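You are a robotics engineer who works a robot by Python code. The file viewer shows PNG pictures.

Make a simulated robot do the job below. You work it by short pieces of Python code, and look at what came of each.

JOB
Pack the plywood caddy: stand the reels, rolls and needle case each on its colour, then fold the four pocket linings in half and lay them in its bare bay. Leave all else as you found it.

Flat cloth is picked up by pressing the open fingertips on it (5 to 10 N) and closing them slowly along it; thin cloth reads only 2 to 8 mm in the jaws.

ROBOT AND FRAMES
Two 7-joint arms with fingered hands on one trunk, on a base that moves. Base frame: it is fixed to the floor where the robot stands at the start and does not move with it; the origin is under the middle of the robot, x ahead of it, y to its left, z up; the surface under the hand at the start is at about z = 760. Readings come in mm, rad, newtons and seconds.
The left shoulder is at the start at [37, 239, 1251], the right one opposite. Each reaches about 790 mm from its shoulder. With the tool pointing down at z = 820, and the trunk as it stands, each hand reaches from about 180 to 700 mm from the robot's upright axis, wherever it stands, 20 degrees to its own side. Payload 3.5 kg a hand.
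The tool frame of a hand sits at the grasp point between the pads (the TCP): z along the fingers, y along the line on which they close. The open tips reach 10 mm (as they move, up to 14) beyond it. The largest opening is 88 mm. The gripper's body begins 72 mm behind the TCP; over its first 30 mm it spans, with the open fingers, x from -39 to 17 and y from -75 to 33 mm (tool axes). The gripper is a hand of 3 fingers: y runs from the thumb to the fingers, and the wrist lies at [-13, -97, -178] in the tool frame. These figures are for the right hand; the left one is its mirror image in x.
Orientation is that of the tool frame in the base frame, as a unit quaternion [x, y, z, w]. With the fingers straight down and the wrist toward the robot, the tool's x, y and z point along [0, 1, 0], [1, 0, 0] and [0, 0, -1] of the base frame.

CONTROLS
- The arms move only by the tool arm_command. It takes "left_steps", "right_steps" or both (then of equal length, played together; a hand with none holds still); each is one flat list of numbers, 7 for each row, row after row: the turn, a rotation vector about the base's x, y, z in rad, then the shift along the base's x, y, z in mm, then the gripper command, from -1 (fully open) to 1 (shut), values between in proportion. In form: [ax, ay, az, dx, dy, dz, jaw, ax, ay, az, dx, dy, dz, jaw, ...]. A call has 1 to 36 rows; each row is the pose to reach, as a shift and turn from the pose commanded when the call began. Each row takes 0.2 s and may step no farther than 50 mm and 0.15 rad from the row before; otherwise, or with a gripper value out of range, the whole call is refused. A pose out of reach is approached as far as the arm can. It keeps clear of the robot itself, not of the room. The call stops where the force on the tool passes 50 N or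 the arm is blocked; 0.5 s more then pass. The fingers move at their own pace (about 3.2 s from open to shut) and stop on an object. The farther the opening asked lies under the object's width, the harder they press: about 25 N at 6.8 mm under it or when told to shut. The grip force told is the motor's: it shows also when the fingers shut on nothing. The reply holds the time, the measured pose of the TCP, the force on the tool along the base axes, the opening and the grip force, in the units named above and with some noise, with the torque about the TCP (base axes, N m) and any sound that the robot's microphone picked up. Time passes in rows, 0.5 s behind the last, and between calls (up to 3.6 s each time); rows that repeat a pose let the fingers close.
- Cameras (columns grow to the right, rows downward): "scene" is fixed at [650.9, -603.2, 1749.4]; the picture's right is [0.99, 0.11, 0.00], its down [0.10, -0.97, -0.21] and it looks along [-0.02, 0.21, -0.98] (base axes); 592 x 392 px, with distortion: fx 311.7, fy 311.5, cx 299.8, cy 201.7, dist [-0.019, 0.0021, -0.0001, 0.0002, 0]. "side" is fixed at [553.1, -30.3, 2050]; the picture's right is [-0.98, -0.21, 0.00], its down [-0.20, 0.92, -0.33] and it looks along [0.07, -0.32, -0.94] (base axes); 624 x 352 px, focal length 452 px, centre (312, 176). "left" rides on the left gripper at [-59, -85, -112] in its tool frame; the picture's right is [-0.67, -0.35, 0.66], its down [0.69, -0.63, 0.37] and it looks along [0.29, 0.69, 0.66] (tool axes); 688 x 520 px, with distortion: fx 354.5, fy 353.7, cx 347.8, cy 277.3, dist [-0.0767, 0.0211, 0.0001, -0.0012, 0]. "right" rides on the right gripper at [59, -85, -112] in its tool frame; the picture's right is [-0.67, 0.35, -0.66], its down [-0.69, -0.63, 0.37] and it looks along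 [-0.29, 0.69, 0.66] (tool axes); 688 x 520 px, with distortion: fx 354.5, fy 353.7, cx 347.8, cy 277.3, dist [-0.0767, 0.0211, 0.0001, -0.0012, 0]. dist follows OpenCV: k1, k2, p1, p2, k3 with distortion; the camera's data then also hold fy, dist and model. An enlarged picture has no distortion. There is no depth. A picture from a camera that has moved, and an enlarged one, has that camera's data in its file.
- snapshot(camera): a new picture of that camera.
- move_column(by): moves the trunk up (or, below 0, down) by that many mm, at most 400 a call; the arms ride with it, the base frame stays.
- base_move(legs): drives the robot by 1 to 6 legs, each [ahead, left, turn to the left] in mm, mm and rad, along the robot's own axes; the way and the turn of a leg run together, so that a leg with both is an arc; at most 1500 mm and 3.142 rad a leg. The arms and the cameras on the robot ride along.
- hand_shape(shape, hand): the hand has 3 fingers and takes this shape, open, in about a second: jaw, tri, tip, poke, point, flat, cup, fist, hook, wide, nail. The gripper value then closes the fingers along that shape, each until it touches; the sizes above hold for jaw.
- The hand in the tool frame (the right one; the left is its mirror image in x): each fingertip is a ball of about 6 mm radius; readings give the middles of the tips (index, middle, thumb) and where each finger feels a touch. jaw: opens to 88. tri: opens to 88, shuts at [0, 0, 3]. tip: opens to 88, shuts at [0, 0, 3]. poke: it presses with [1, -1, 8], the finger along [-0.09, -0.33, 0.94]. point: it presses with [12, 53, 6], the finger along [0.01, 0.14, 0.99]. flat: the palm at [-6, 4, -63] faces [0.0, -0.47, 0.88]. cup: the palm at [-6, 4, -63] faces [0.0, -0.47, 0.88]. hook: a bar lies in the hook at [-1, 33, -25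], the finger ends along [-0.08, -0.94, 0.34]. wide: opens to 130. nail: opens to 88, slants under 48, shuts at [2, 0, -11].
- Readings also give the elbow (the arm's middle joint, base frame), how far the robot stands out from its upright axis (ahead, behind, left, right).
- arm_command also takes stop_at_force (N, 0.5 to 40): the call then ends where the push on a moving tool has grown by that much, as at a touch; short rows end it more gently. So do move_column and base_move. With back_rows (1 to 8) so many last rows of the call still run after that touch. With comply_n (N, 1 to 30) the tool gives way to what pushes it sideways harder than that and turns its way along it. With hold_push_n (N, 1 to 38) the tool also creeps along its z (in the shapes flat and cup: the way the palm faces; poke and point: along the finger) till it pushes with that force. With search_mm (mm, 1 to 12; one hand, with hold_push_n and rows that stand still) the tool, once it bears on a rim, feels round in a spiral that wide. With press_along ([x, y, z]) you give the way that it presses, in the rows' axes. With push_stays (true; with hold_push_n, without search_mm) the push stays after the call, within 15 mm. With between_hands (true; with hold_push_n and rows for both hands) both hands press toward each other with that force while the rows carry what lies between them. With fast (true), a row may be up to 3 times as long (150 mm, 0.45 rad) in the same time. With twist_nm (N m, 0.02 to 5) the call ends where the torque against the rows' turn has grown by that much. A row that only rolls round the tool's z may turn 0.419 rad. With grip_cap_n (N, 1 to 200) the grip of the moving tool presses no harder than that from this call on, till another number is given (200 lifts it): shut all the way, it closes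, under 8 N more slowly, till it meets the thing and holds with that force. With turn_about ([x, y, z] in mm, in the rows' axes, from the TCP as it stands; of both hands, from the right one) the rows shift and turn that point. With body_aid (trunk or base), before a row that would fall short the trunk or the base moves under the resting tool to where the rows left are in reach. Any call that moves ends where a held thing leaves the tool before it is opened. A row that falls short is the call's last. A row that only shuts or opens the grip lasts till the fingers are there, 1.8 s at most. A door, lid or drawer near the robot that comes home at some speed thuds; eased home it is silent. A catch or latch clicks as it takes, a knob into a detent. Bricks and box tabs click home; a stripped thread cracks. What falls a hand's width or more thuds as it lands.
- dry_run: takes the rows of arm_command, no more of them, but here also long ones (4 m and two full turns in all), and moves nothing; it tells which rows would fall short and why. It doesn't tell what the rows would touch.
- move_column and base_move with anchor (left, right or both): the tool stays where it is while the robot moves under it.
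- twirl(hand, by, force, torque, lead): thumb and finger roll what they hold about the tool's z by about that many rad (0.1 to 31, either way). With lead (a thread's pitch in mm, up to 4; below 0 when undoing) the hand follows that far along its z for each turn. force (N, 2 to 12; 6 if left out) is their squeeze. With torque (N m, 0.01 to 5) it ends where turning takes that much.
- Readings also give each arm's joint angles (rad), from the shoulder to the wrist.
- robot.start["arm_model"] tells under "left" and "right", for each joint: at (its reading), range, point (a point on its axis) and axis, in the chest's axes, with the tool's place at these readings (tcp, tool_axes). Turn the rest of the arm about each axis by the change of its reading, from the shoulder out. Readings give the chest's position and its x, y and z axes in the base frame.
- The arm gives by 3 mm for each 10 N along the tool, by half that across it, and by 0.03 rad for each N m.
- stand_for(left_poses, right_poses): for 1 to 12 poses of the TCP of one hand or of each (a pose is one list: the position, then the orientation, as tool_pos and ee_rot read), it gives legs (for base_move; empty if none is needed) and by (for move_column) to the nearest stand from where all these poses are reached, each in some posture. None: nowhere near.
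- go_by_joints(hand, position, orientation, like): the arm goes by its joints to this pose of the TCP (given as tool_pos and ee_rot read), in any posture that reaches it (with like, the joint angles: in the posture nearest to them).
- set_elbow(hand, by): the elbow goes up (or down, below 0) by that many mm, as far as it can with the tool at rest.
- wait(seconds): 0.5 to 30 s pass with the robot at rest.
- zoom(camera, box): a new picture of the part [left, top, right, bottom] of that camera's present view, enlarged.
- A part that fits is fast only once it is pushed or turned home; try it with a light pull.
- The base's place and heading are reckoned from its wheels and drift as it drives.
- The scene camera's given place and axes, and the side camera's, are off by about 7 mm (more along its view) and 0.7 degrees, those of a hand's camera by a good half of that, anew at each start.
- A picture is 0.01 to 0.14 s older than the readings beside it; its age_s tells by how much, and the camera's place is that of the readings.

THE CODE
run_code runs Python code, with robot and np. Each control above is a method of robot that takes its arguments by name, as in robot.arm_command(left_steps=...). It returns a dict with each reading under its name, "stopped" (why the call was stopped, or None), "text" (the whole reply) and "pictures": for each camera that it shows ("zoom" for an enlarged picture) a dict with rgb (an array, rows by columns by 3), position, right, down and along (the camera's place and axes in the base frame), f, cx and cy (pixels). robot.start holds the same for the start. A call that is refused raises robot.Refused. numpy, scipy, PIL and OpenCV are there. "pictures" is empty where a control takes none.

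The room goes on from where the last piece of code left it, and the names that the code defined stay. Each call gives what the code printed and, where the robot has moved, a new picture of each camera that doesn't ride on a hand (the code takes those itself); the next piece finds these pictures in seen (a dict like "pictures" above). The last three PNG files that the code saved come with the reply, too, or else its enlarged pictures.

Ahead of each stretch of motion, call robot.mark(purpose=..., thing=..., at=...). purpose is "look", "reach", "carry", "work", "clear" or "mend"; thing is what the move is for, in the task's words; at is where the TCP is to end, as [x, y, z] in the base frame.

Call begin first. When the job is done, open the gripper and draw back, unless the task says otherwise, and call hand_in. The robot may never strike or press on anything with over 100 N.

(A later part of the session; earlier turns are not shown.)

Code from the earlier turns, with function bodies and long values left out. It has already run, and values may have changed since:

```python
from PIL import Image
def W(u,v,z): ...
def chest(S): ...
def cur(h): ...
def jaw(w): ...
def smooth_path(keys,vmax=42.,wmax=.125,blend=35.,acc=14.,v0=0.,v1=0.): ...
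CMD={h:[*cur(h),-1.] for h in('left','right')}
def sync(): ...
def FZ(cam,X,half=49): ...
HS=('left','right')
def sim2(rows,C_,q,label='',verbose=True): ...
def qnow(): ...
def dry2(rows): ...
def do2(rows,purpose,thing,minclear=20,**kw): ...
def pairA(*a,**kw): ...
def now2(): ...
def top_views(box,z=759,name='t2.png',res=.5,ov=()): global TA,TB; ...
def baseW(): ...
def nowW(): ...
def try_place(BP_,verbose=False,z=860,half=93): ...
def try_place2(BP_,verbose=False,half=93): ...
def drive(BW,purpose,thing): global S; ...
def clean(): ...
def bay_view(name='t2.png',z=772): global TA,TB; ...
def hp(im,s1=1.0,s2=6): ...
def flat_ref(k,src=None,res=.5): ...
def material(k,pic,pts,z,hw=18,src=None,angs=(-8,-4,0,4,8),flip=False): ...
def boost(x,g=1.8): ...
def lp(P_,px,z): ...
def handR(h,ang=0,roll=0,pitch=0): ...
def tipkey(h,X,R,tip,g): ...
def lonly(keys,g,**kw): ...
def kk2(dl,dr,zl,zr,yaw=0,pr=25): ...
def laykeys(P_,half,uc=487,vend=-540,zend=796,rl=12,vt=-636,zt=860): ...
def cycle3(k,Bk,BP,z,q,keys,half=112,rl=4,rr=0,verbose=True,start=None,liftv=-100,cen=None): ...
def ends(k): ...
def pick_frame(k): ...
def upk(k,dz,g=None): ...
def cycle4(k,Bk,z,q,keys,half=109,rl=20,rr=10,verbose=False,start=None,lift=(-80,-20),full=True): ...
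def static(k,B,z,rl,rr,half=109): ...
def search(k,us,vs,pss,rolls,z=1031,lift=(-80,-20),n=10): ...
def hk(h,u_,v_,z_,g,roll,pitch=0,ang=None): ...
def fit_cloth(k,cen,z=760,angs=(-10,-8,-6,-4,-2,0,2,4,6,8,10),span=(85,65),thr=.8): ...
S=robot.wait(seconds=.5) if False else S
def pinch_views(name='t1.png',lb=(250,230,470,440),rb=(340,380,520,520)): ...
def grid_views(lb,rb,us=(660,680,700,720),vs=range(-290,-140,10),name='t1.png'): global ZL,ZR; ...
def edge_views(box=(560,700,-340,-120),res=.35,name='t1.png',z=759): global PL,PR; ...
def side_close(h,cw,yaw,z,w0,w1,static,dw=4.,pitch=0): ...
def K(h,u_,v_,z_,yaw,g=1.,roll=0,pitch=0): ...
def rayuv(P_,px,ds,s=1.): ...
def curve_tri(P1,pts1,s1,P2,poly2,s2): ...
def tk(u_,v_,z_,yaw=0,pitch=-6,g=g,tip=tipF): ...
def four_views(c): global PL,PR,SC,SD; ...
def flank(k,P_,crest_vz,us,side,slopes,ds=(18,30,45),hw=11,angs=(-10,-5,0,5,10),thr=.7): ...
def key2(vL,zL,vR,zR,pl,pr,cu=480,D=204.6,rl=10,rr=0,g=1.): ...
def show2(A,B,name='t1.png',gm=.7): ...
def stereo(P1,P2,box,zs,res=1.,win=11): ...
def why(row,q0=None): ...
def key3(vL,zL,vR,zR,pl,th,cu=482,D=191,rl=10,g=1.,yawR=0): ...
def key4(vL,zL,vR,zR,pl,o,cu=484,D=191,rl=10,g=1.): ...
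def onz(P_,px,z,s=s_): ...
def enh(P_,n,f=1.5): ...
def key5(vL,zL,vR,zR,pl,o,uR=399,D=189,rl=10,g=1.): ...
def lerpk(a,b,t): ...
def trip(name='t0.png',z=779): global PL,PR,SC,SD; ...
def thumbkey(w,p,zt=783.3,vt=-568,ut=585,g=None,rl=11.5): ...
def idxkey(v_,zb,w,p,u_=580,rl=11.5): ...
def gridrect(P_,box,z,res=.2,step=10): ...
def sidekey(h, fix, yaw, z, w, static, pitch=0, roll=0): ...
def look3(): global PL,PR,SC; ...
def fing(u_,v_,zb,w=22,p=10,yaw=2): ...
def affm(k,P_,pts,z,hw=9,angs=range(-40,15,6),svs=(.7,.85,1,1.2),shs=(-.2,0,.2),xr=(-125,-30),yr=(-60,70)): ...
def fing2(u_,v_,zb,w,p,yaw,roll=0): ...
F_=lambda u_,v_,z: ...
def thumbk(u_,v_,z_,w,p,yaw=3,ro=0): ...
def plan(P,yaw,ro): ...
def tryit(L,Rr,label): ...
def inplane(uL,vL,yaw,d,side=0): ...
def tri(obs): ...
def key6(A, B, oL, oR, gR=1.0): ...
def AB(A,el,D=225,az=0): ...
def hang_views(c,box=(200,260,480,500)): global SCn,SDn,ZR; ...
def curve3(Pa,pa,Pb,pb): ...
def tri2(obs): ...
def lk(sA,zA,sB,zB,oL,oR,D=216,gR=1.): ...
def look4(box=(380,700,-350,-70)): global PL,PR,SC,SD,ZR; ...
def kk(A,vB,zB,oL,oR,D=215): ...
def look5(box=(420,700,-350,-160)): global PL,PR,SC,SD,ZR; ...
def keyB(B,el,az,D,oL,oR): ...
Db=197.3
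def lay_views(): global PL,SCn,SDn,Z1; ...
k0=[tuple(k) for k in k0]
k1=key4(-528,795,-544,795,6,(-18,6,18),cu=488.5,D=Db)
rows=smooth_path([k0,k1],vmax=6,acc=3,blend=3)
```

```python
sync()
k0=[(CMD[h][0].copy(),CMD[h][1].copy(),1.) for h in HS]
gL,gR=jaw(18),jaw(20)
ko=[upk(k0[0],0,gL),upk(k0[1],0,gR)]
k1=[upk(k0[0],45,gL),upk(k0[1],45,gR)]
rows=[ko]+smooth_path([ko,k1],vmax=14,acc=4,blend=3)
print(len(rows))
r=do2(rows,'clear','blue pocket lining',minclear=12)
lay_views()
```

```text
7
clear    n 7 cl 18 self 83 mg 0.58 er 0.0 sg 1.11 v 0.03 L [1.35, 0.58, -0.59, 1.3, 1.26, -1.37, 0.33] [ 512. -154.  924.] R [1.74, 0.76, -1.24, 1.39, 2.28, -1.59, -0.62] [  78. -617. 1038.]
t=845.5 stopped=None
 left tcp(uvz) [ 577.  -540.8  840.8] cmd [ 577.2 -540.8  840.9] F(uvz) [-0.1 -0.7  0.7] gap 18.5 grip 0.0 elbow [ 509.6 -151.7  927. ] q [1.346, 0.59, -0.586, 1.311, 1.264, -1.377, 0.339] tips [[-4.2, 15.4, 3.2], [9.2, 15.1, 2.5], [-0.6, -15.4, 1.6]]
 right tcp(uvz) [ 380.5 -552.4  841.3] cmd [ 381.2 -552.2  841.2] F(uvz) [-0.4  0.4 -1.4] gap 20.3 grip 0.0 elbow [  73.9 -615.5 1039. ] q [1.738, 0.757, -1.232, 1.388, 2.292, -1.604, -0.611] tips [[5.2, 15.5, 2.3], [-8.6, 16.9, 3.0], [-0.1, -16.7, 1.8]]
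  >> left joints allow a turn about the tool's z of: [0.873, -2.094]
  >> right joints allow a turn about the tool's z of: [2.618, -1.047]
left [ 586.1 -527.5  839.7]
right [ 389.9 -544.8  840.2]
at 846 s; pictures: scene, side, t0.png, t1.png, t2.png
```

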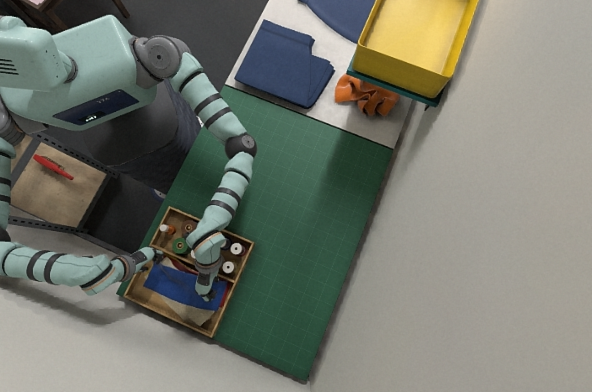

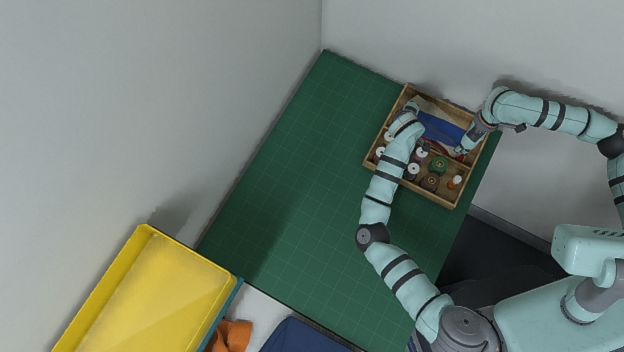

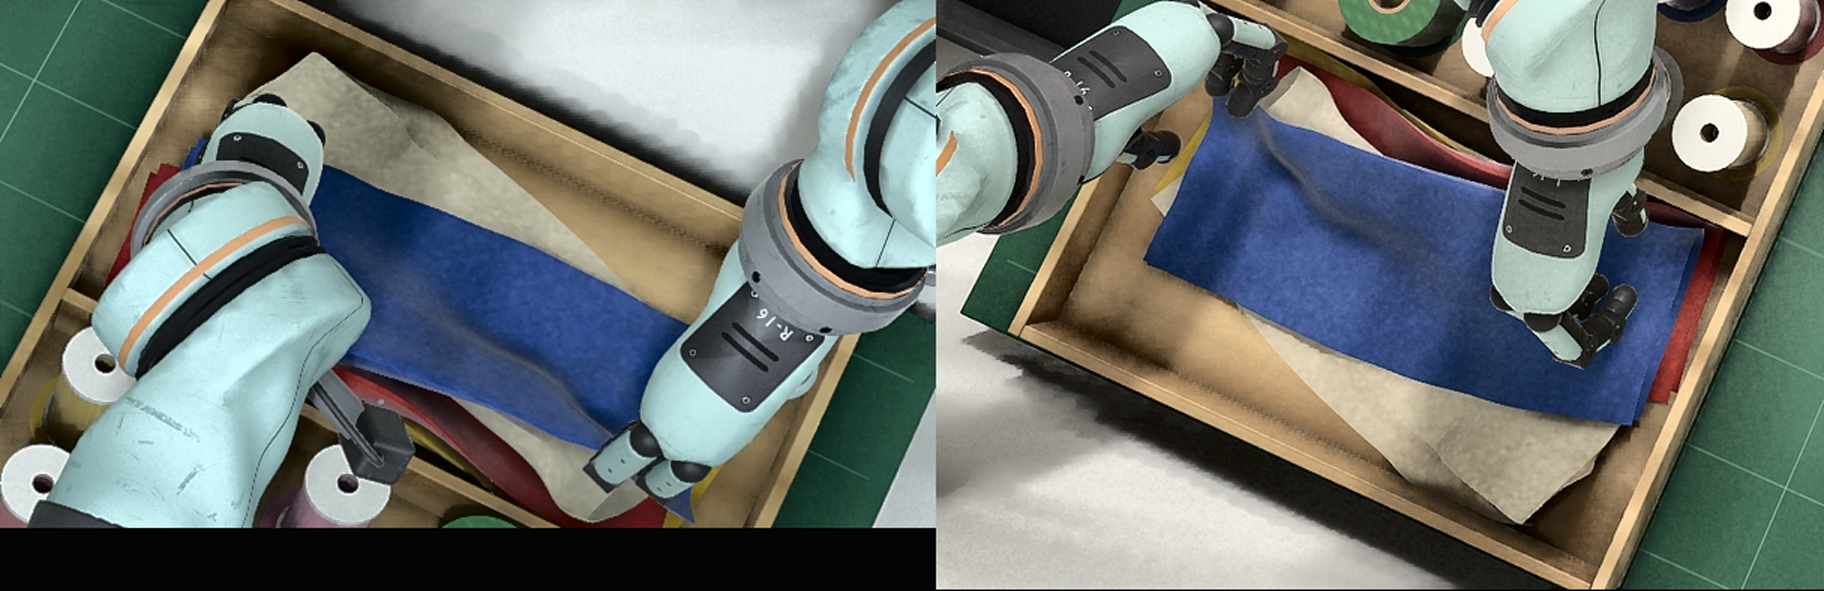

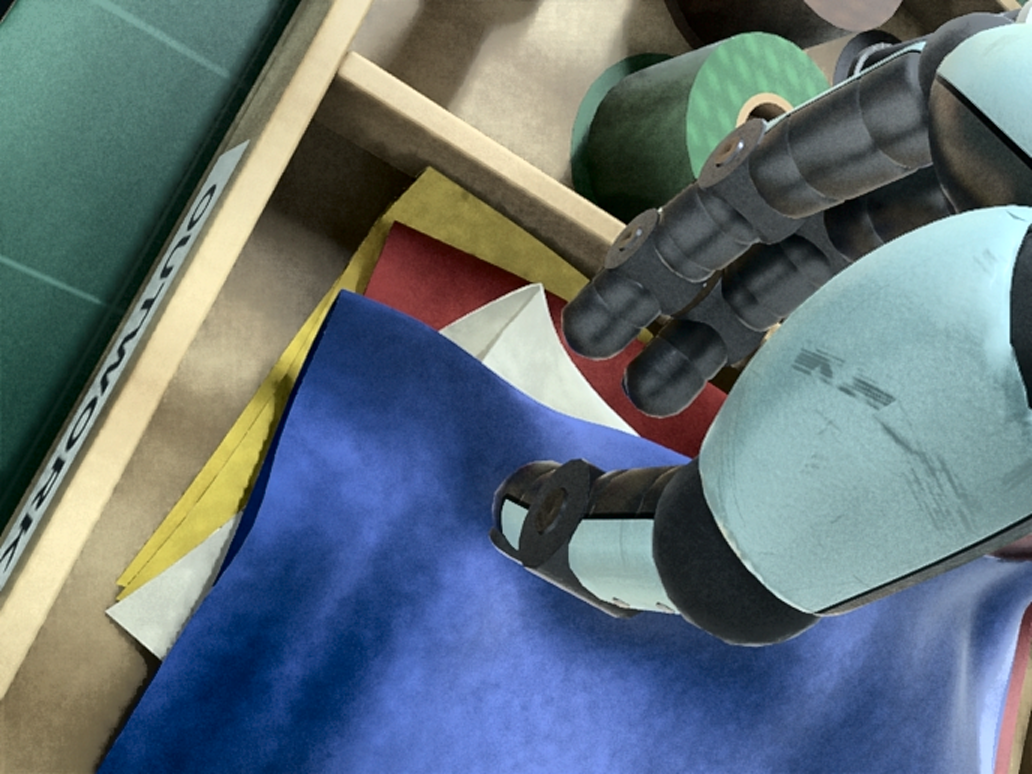

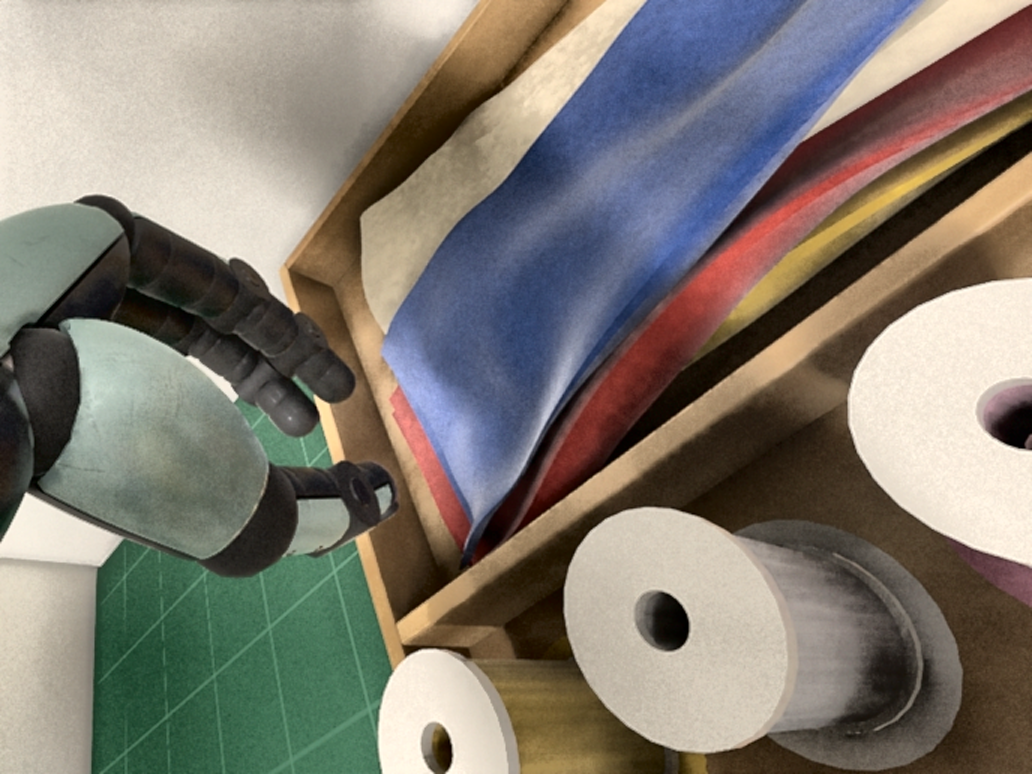

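```python
sync()
k0=[(CMD[h][0].copy(),CMD[h][1].copy(),CMD[h][2]) for h in HS]
for cv,z,cu,half in ((-260,920,520,120),(-230,920,530,130),(-280,930,510,130)):
    k1=pairA(490,-522,890,0,106,8,0,0,16,g=jaw(36))
    k2=pairA(500,-440,915,0,112,10,2,0,10,g=jaw(62))
    k3=pairA(cu,cv,z,0,half,10,2,0,4,g=-1.)
    rows=smooth_path([k0,k1,k2,k3],vmax=36,acc=9,blend=35)
    q,w=sim2(rows,chest(S),qnow(),'retreat')
    print(len(rows),w,dry2(rows))
```

```text
retreat  n14 cl 18 self 84 mg 0.25 er 0.0 sg 0.60 v 0.13 L [0.92, 1.27, -0.16, 1.83, 1.94, -1.65, 0.23] [549.  69. 971.] R [1.96, 0.36, -1.18, 1.49, 2.47, -1.49, -0.4] [ 178. -528. 1072.]
14 [np.float64(18.42530204802904), np.float64(84.27363413026612), np.float64(0.24933705686032015), np.float64(8.518565244439405e-09), np.float64(0.5985949583145509), np.float64(0.12763057822289725)] True
retreat  n15 cl 18 self 84 mg 0.25 er 0.0 sg 0.55 v 0.13 L [0.83, 1.32, -0.07, 1.78, 2.0, -1.64, 0.12] [542.  90. 974.] R [1.99, 0.3, -1.19, 1.48, 2.44, -1.45, -0.36] [ 189. -511. 1074.]
15 [np.float64(18.423053067529167), np.float64(84.27217371436072), np.float64(0.24937782309274148), np.float64(8.457122994296253e-09), np.float64(0.5513513856121004), np.float64(0.1275798070241223)] True
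retreat  n13 cl 18 self 84 mg 0.25 er 0.0 sg 0.64 v 0.13 L [1.02, 1.23, -0.22, 1.79, 1.93, -1.69, 0.26] [555.  47. 974.] R [1.95, 0.46, -1.17, 1.59, 2.5, -1.49, -0.38] [ 160. -550. 1078.]
13 [np.float64(18.478198389231466), np.float64(84.30797586551532), np.float64(0.2486160611084154), np.float64(9.718357425621178e-09), np.float64(0.6387663058082185), np.float64(0.12813010300618566)] True
at 846 s; pictures: scene, side
```

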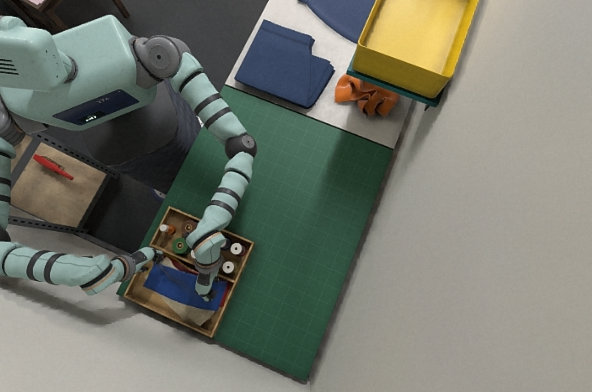

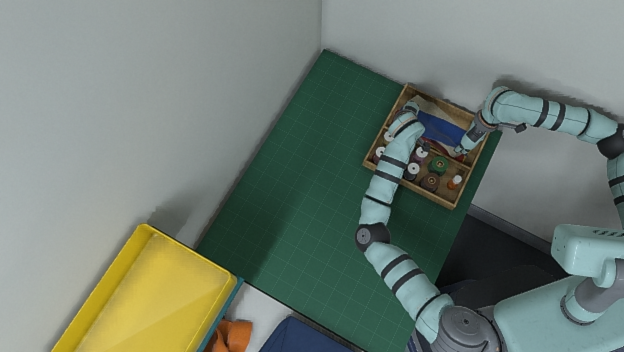

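```python
k1=pairA(490,-522,895,0,106,8,0,0,16,g=jaw(36))
k2=pairA(500,-440,920,0,112,10,2,0,10,g=jaw(62))
k3=pairA(520,-250,920,0,125,10,2,0,4,g=-1.)
rows=smooth_path([k0,k1,k2,k3],vmax=36,acc=9,blend=35)
r=do2(rows,'clear','plywood caddy',minclear=12)
top_views((325,650,-685,-350),780,'t2.png',.4)
o=[FZ('scene',W(487,-520,790),85),FZ('side',W(487,-520,790),85)]
enh(o[0],'t0.png');enh(o[1],'t1.png')
```

```text
clear    n14 cl 18 self 84 mg 0.24 er 0.0 sg 0.58 v 0.13 L [0.89, 1.29, -0.13, 1.82, 1.96, -1.65, 0.2] [546.  77. 972.] R [1.97, 0.35, -1.19, 1.51, 2.46, -1.46, -0.38] [ 180. -526. 1073.]
t=849.8 stopped=None
 left tcp(uvz) [ 644.5 -265.3  921. ] cmd [ 643.9 -265.   921.1] F(uvz) [ 0.1 -0.7  0.3] gap 82.6 grip 0.1 elbow [541.7  80.1 976. ] q [0.881, 1.293, -0.126, 1.82, 1.953, -1.632, 0.194] tips [[-5.1, 49.2, 2.2], [10.2, 48.9, 4.4], [0.0, -50.8, 1.0]]
 right tcp(uvz) [ 394.6 -257.7  920.8] cmd [ 394.  -257.9  921.1] F(uvz) [ 0.8  1.1 -0.9] gap 82.2 grip 0.0 elbow [ 174.7 -522.9 1079. ] q [1.977, 0.354, -1.201, 1.506, 2.47, -1.45, -0.389] tips [[5.8, 48.0, 3.6], [-9.7, 49.6, 3.1], [0.3, -50.0, 0.6]]
  >> left joints allow a turn about the tool's z of: [1.222, -1.92]
  >> right joints allow a turn about the tool's z of: [2.269, -0.698]
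at 850 s; pictures: scene, side, t2.png, t0.png, t1.png
```

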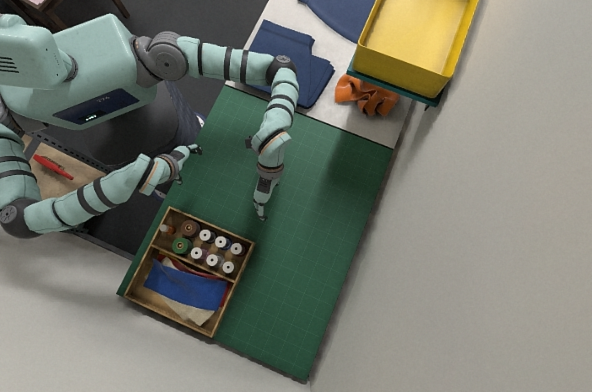

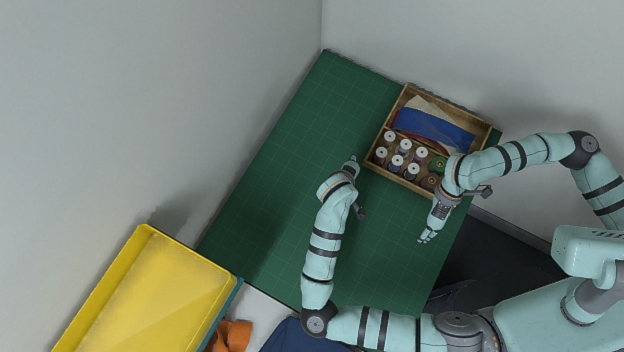

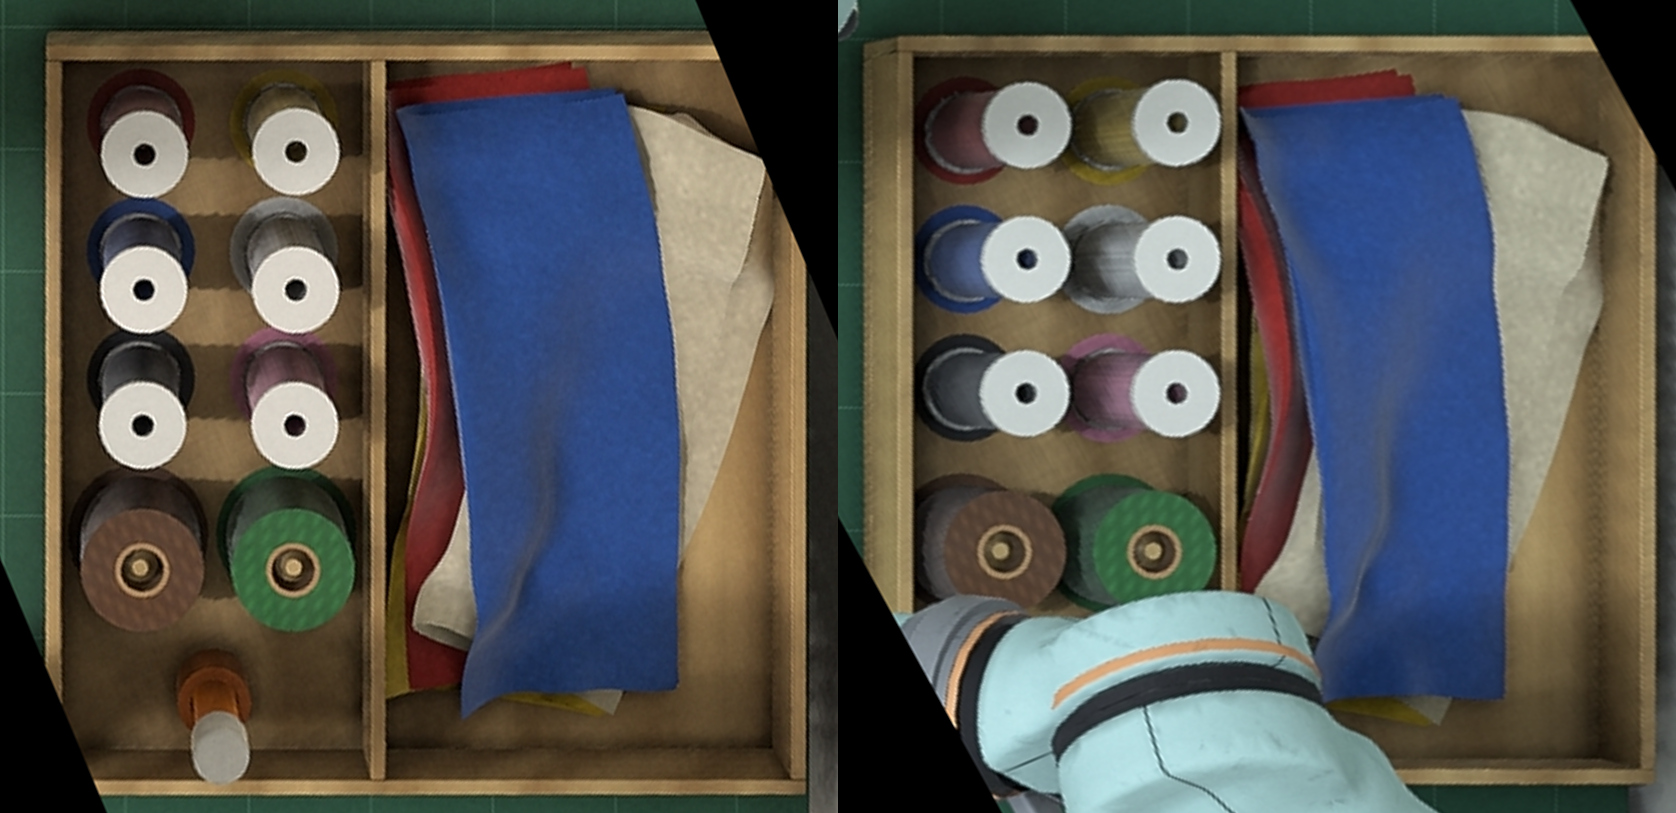

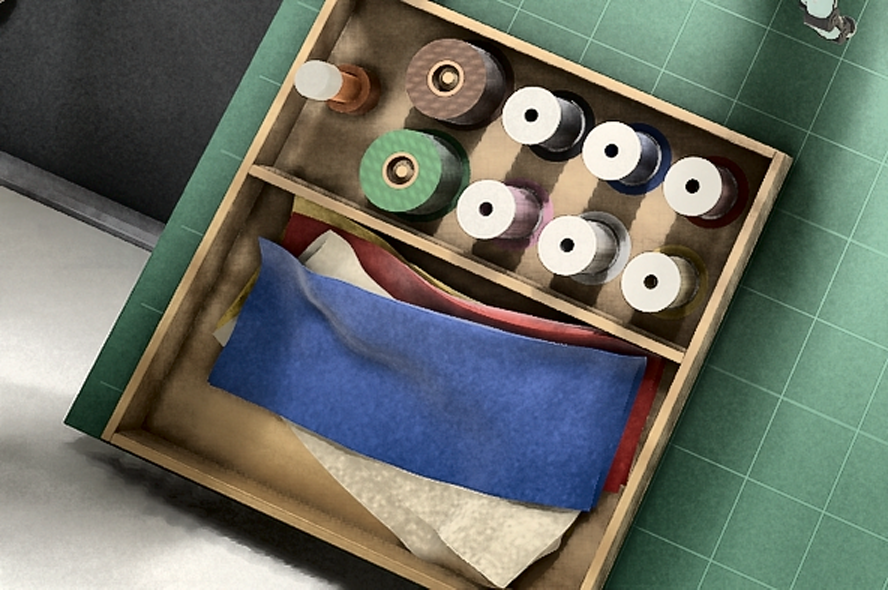

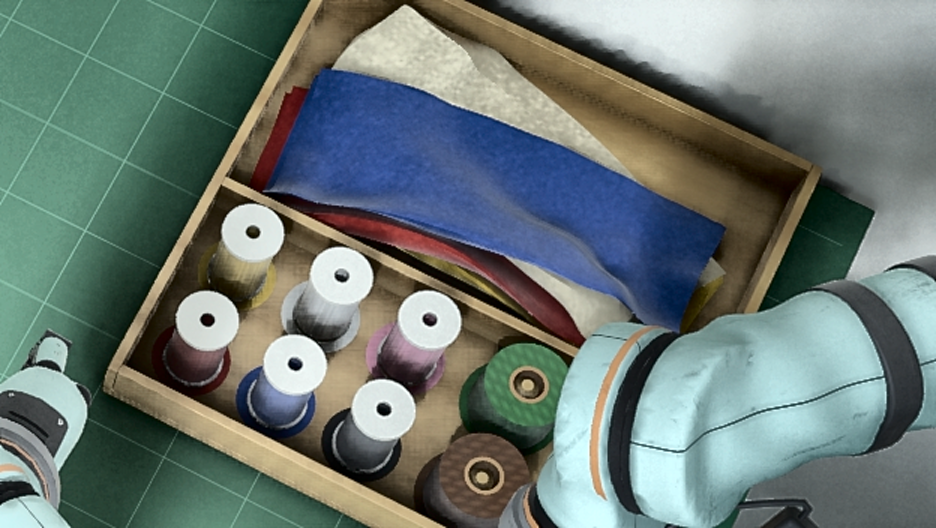

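```python
st=robot.start['pictures']
a=robot.snapshot(camera='scene')['pictures']['scene'];b=robot.snapshot(camera='side')['pictures']['side']
Image.fromarray(np.hstack([st['scene']['rgb'],a['rgb']])).resize((1776,588),Image.LANCZOS).save('t0.png')
Image.fromarray(np.hstack([st['side']['rgb'],b['rgb']])).resize((1872,528),Image.LANCZOS).save('t1.png')
L=robot.snapshot(camera='left')['pictures']['left'];R=robot.snapshot(camera='right')['pictures']['right']
Image.fromarray(np.hstack([L['rgb'],R['rgb']])).save('t2.png')
```

```text
at 850 s; pictures: t0.png, t1.png, t2.png
```

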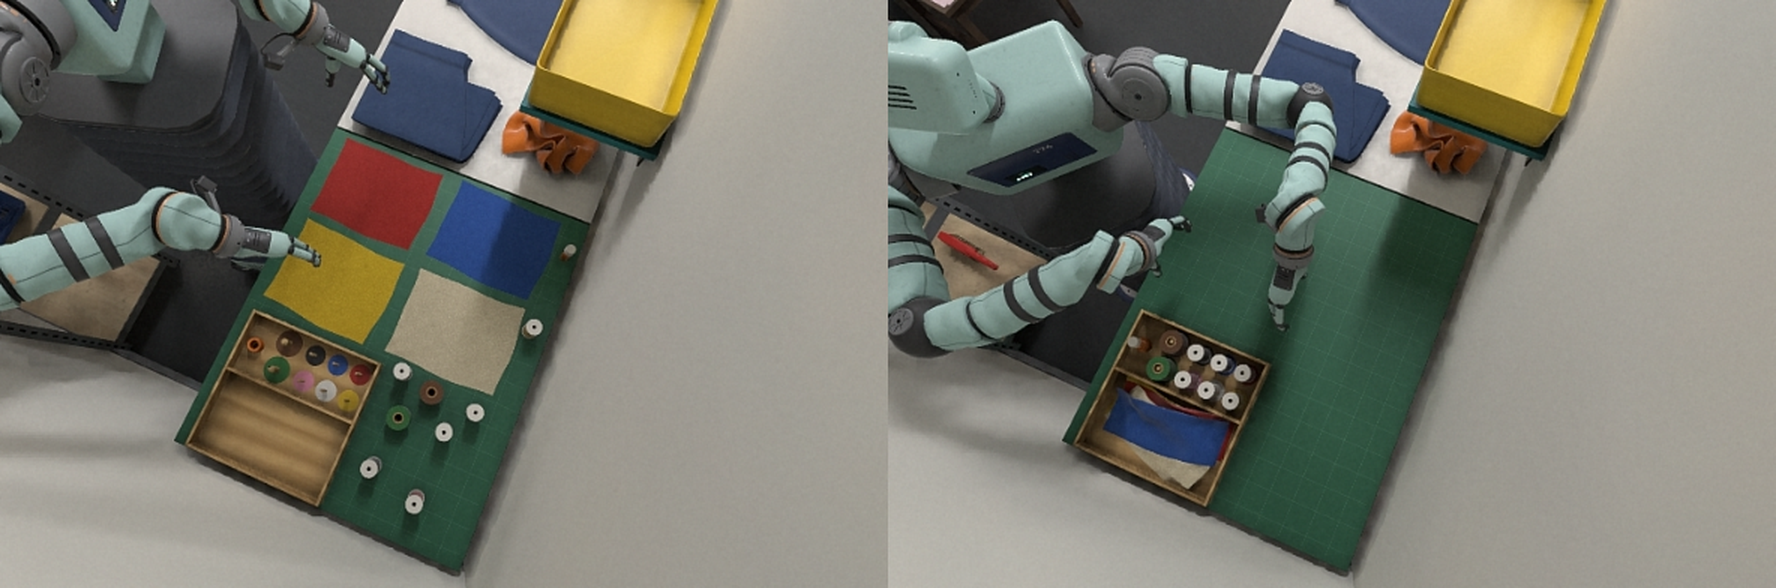

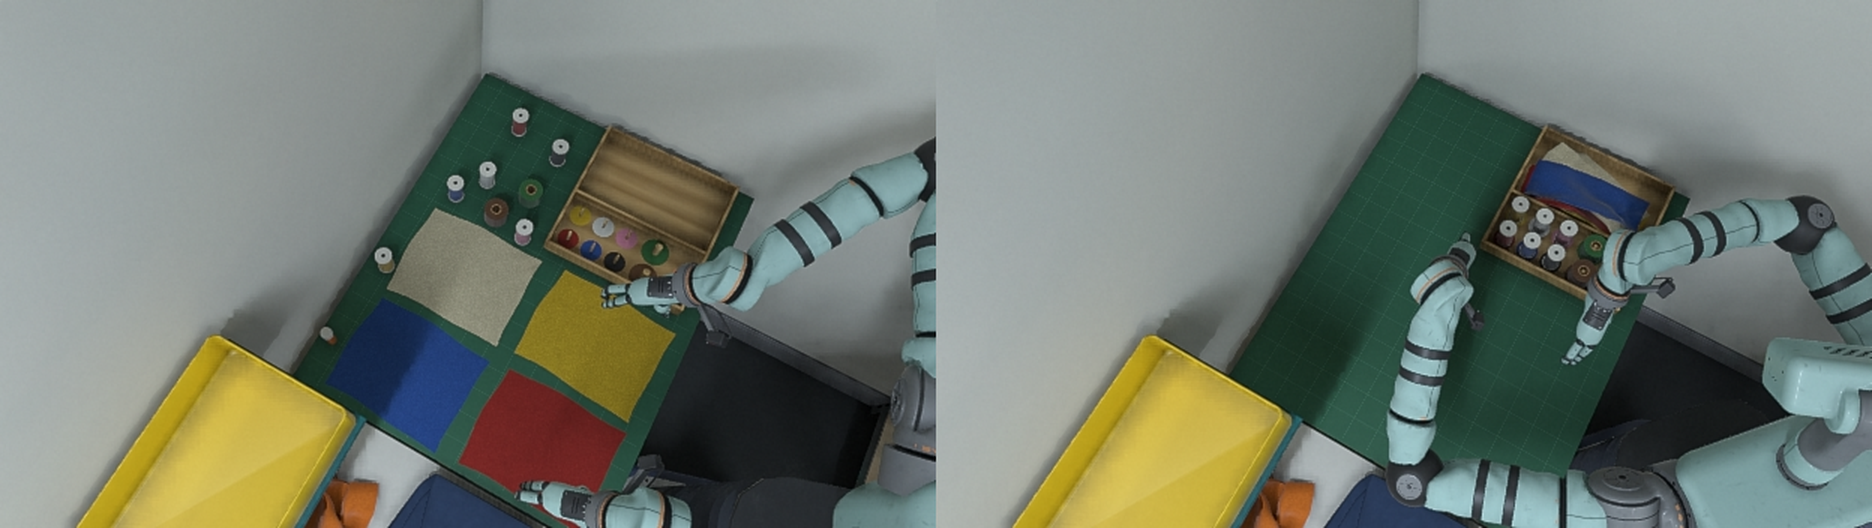

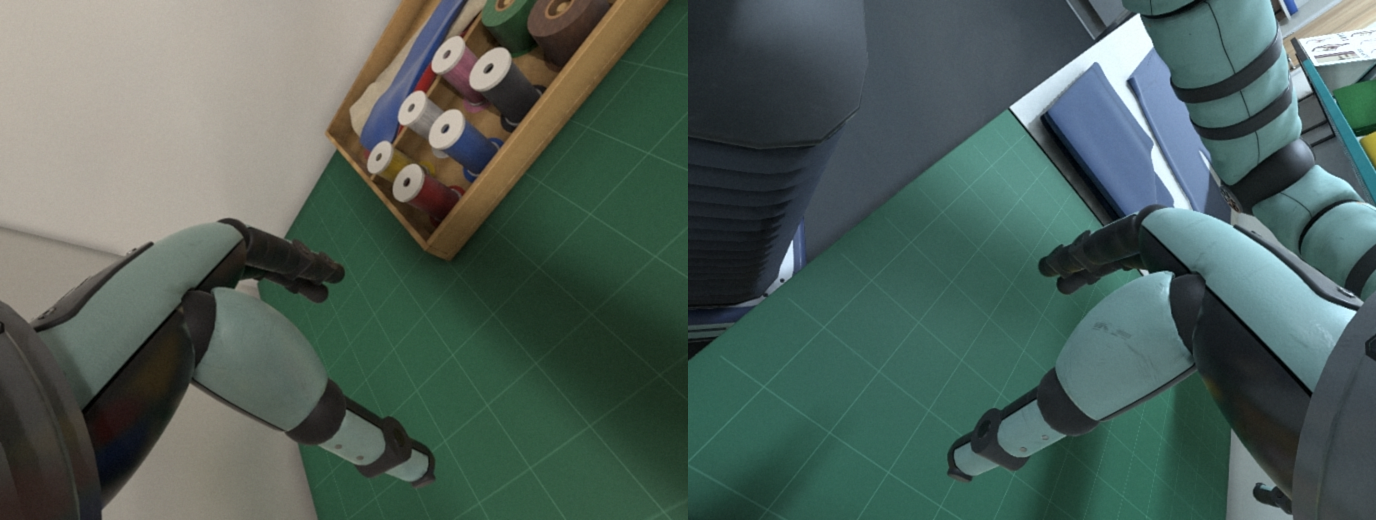

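Request:
hand_in()

```text
Handed in.
```

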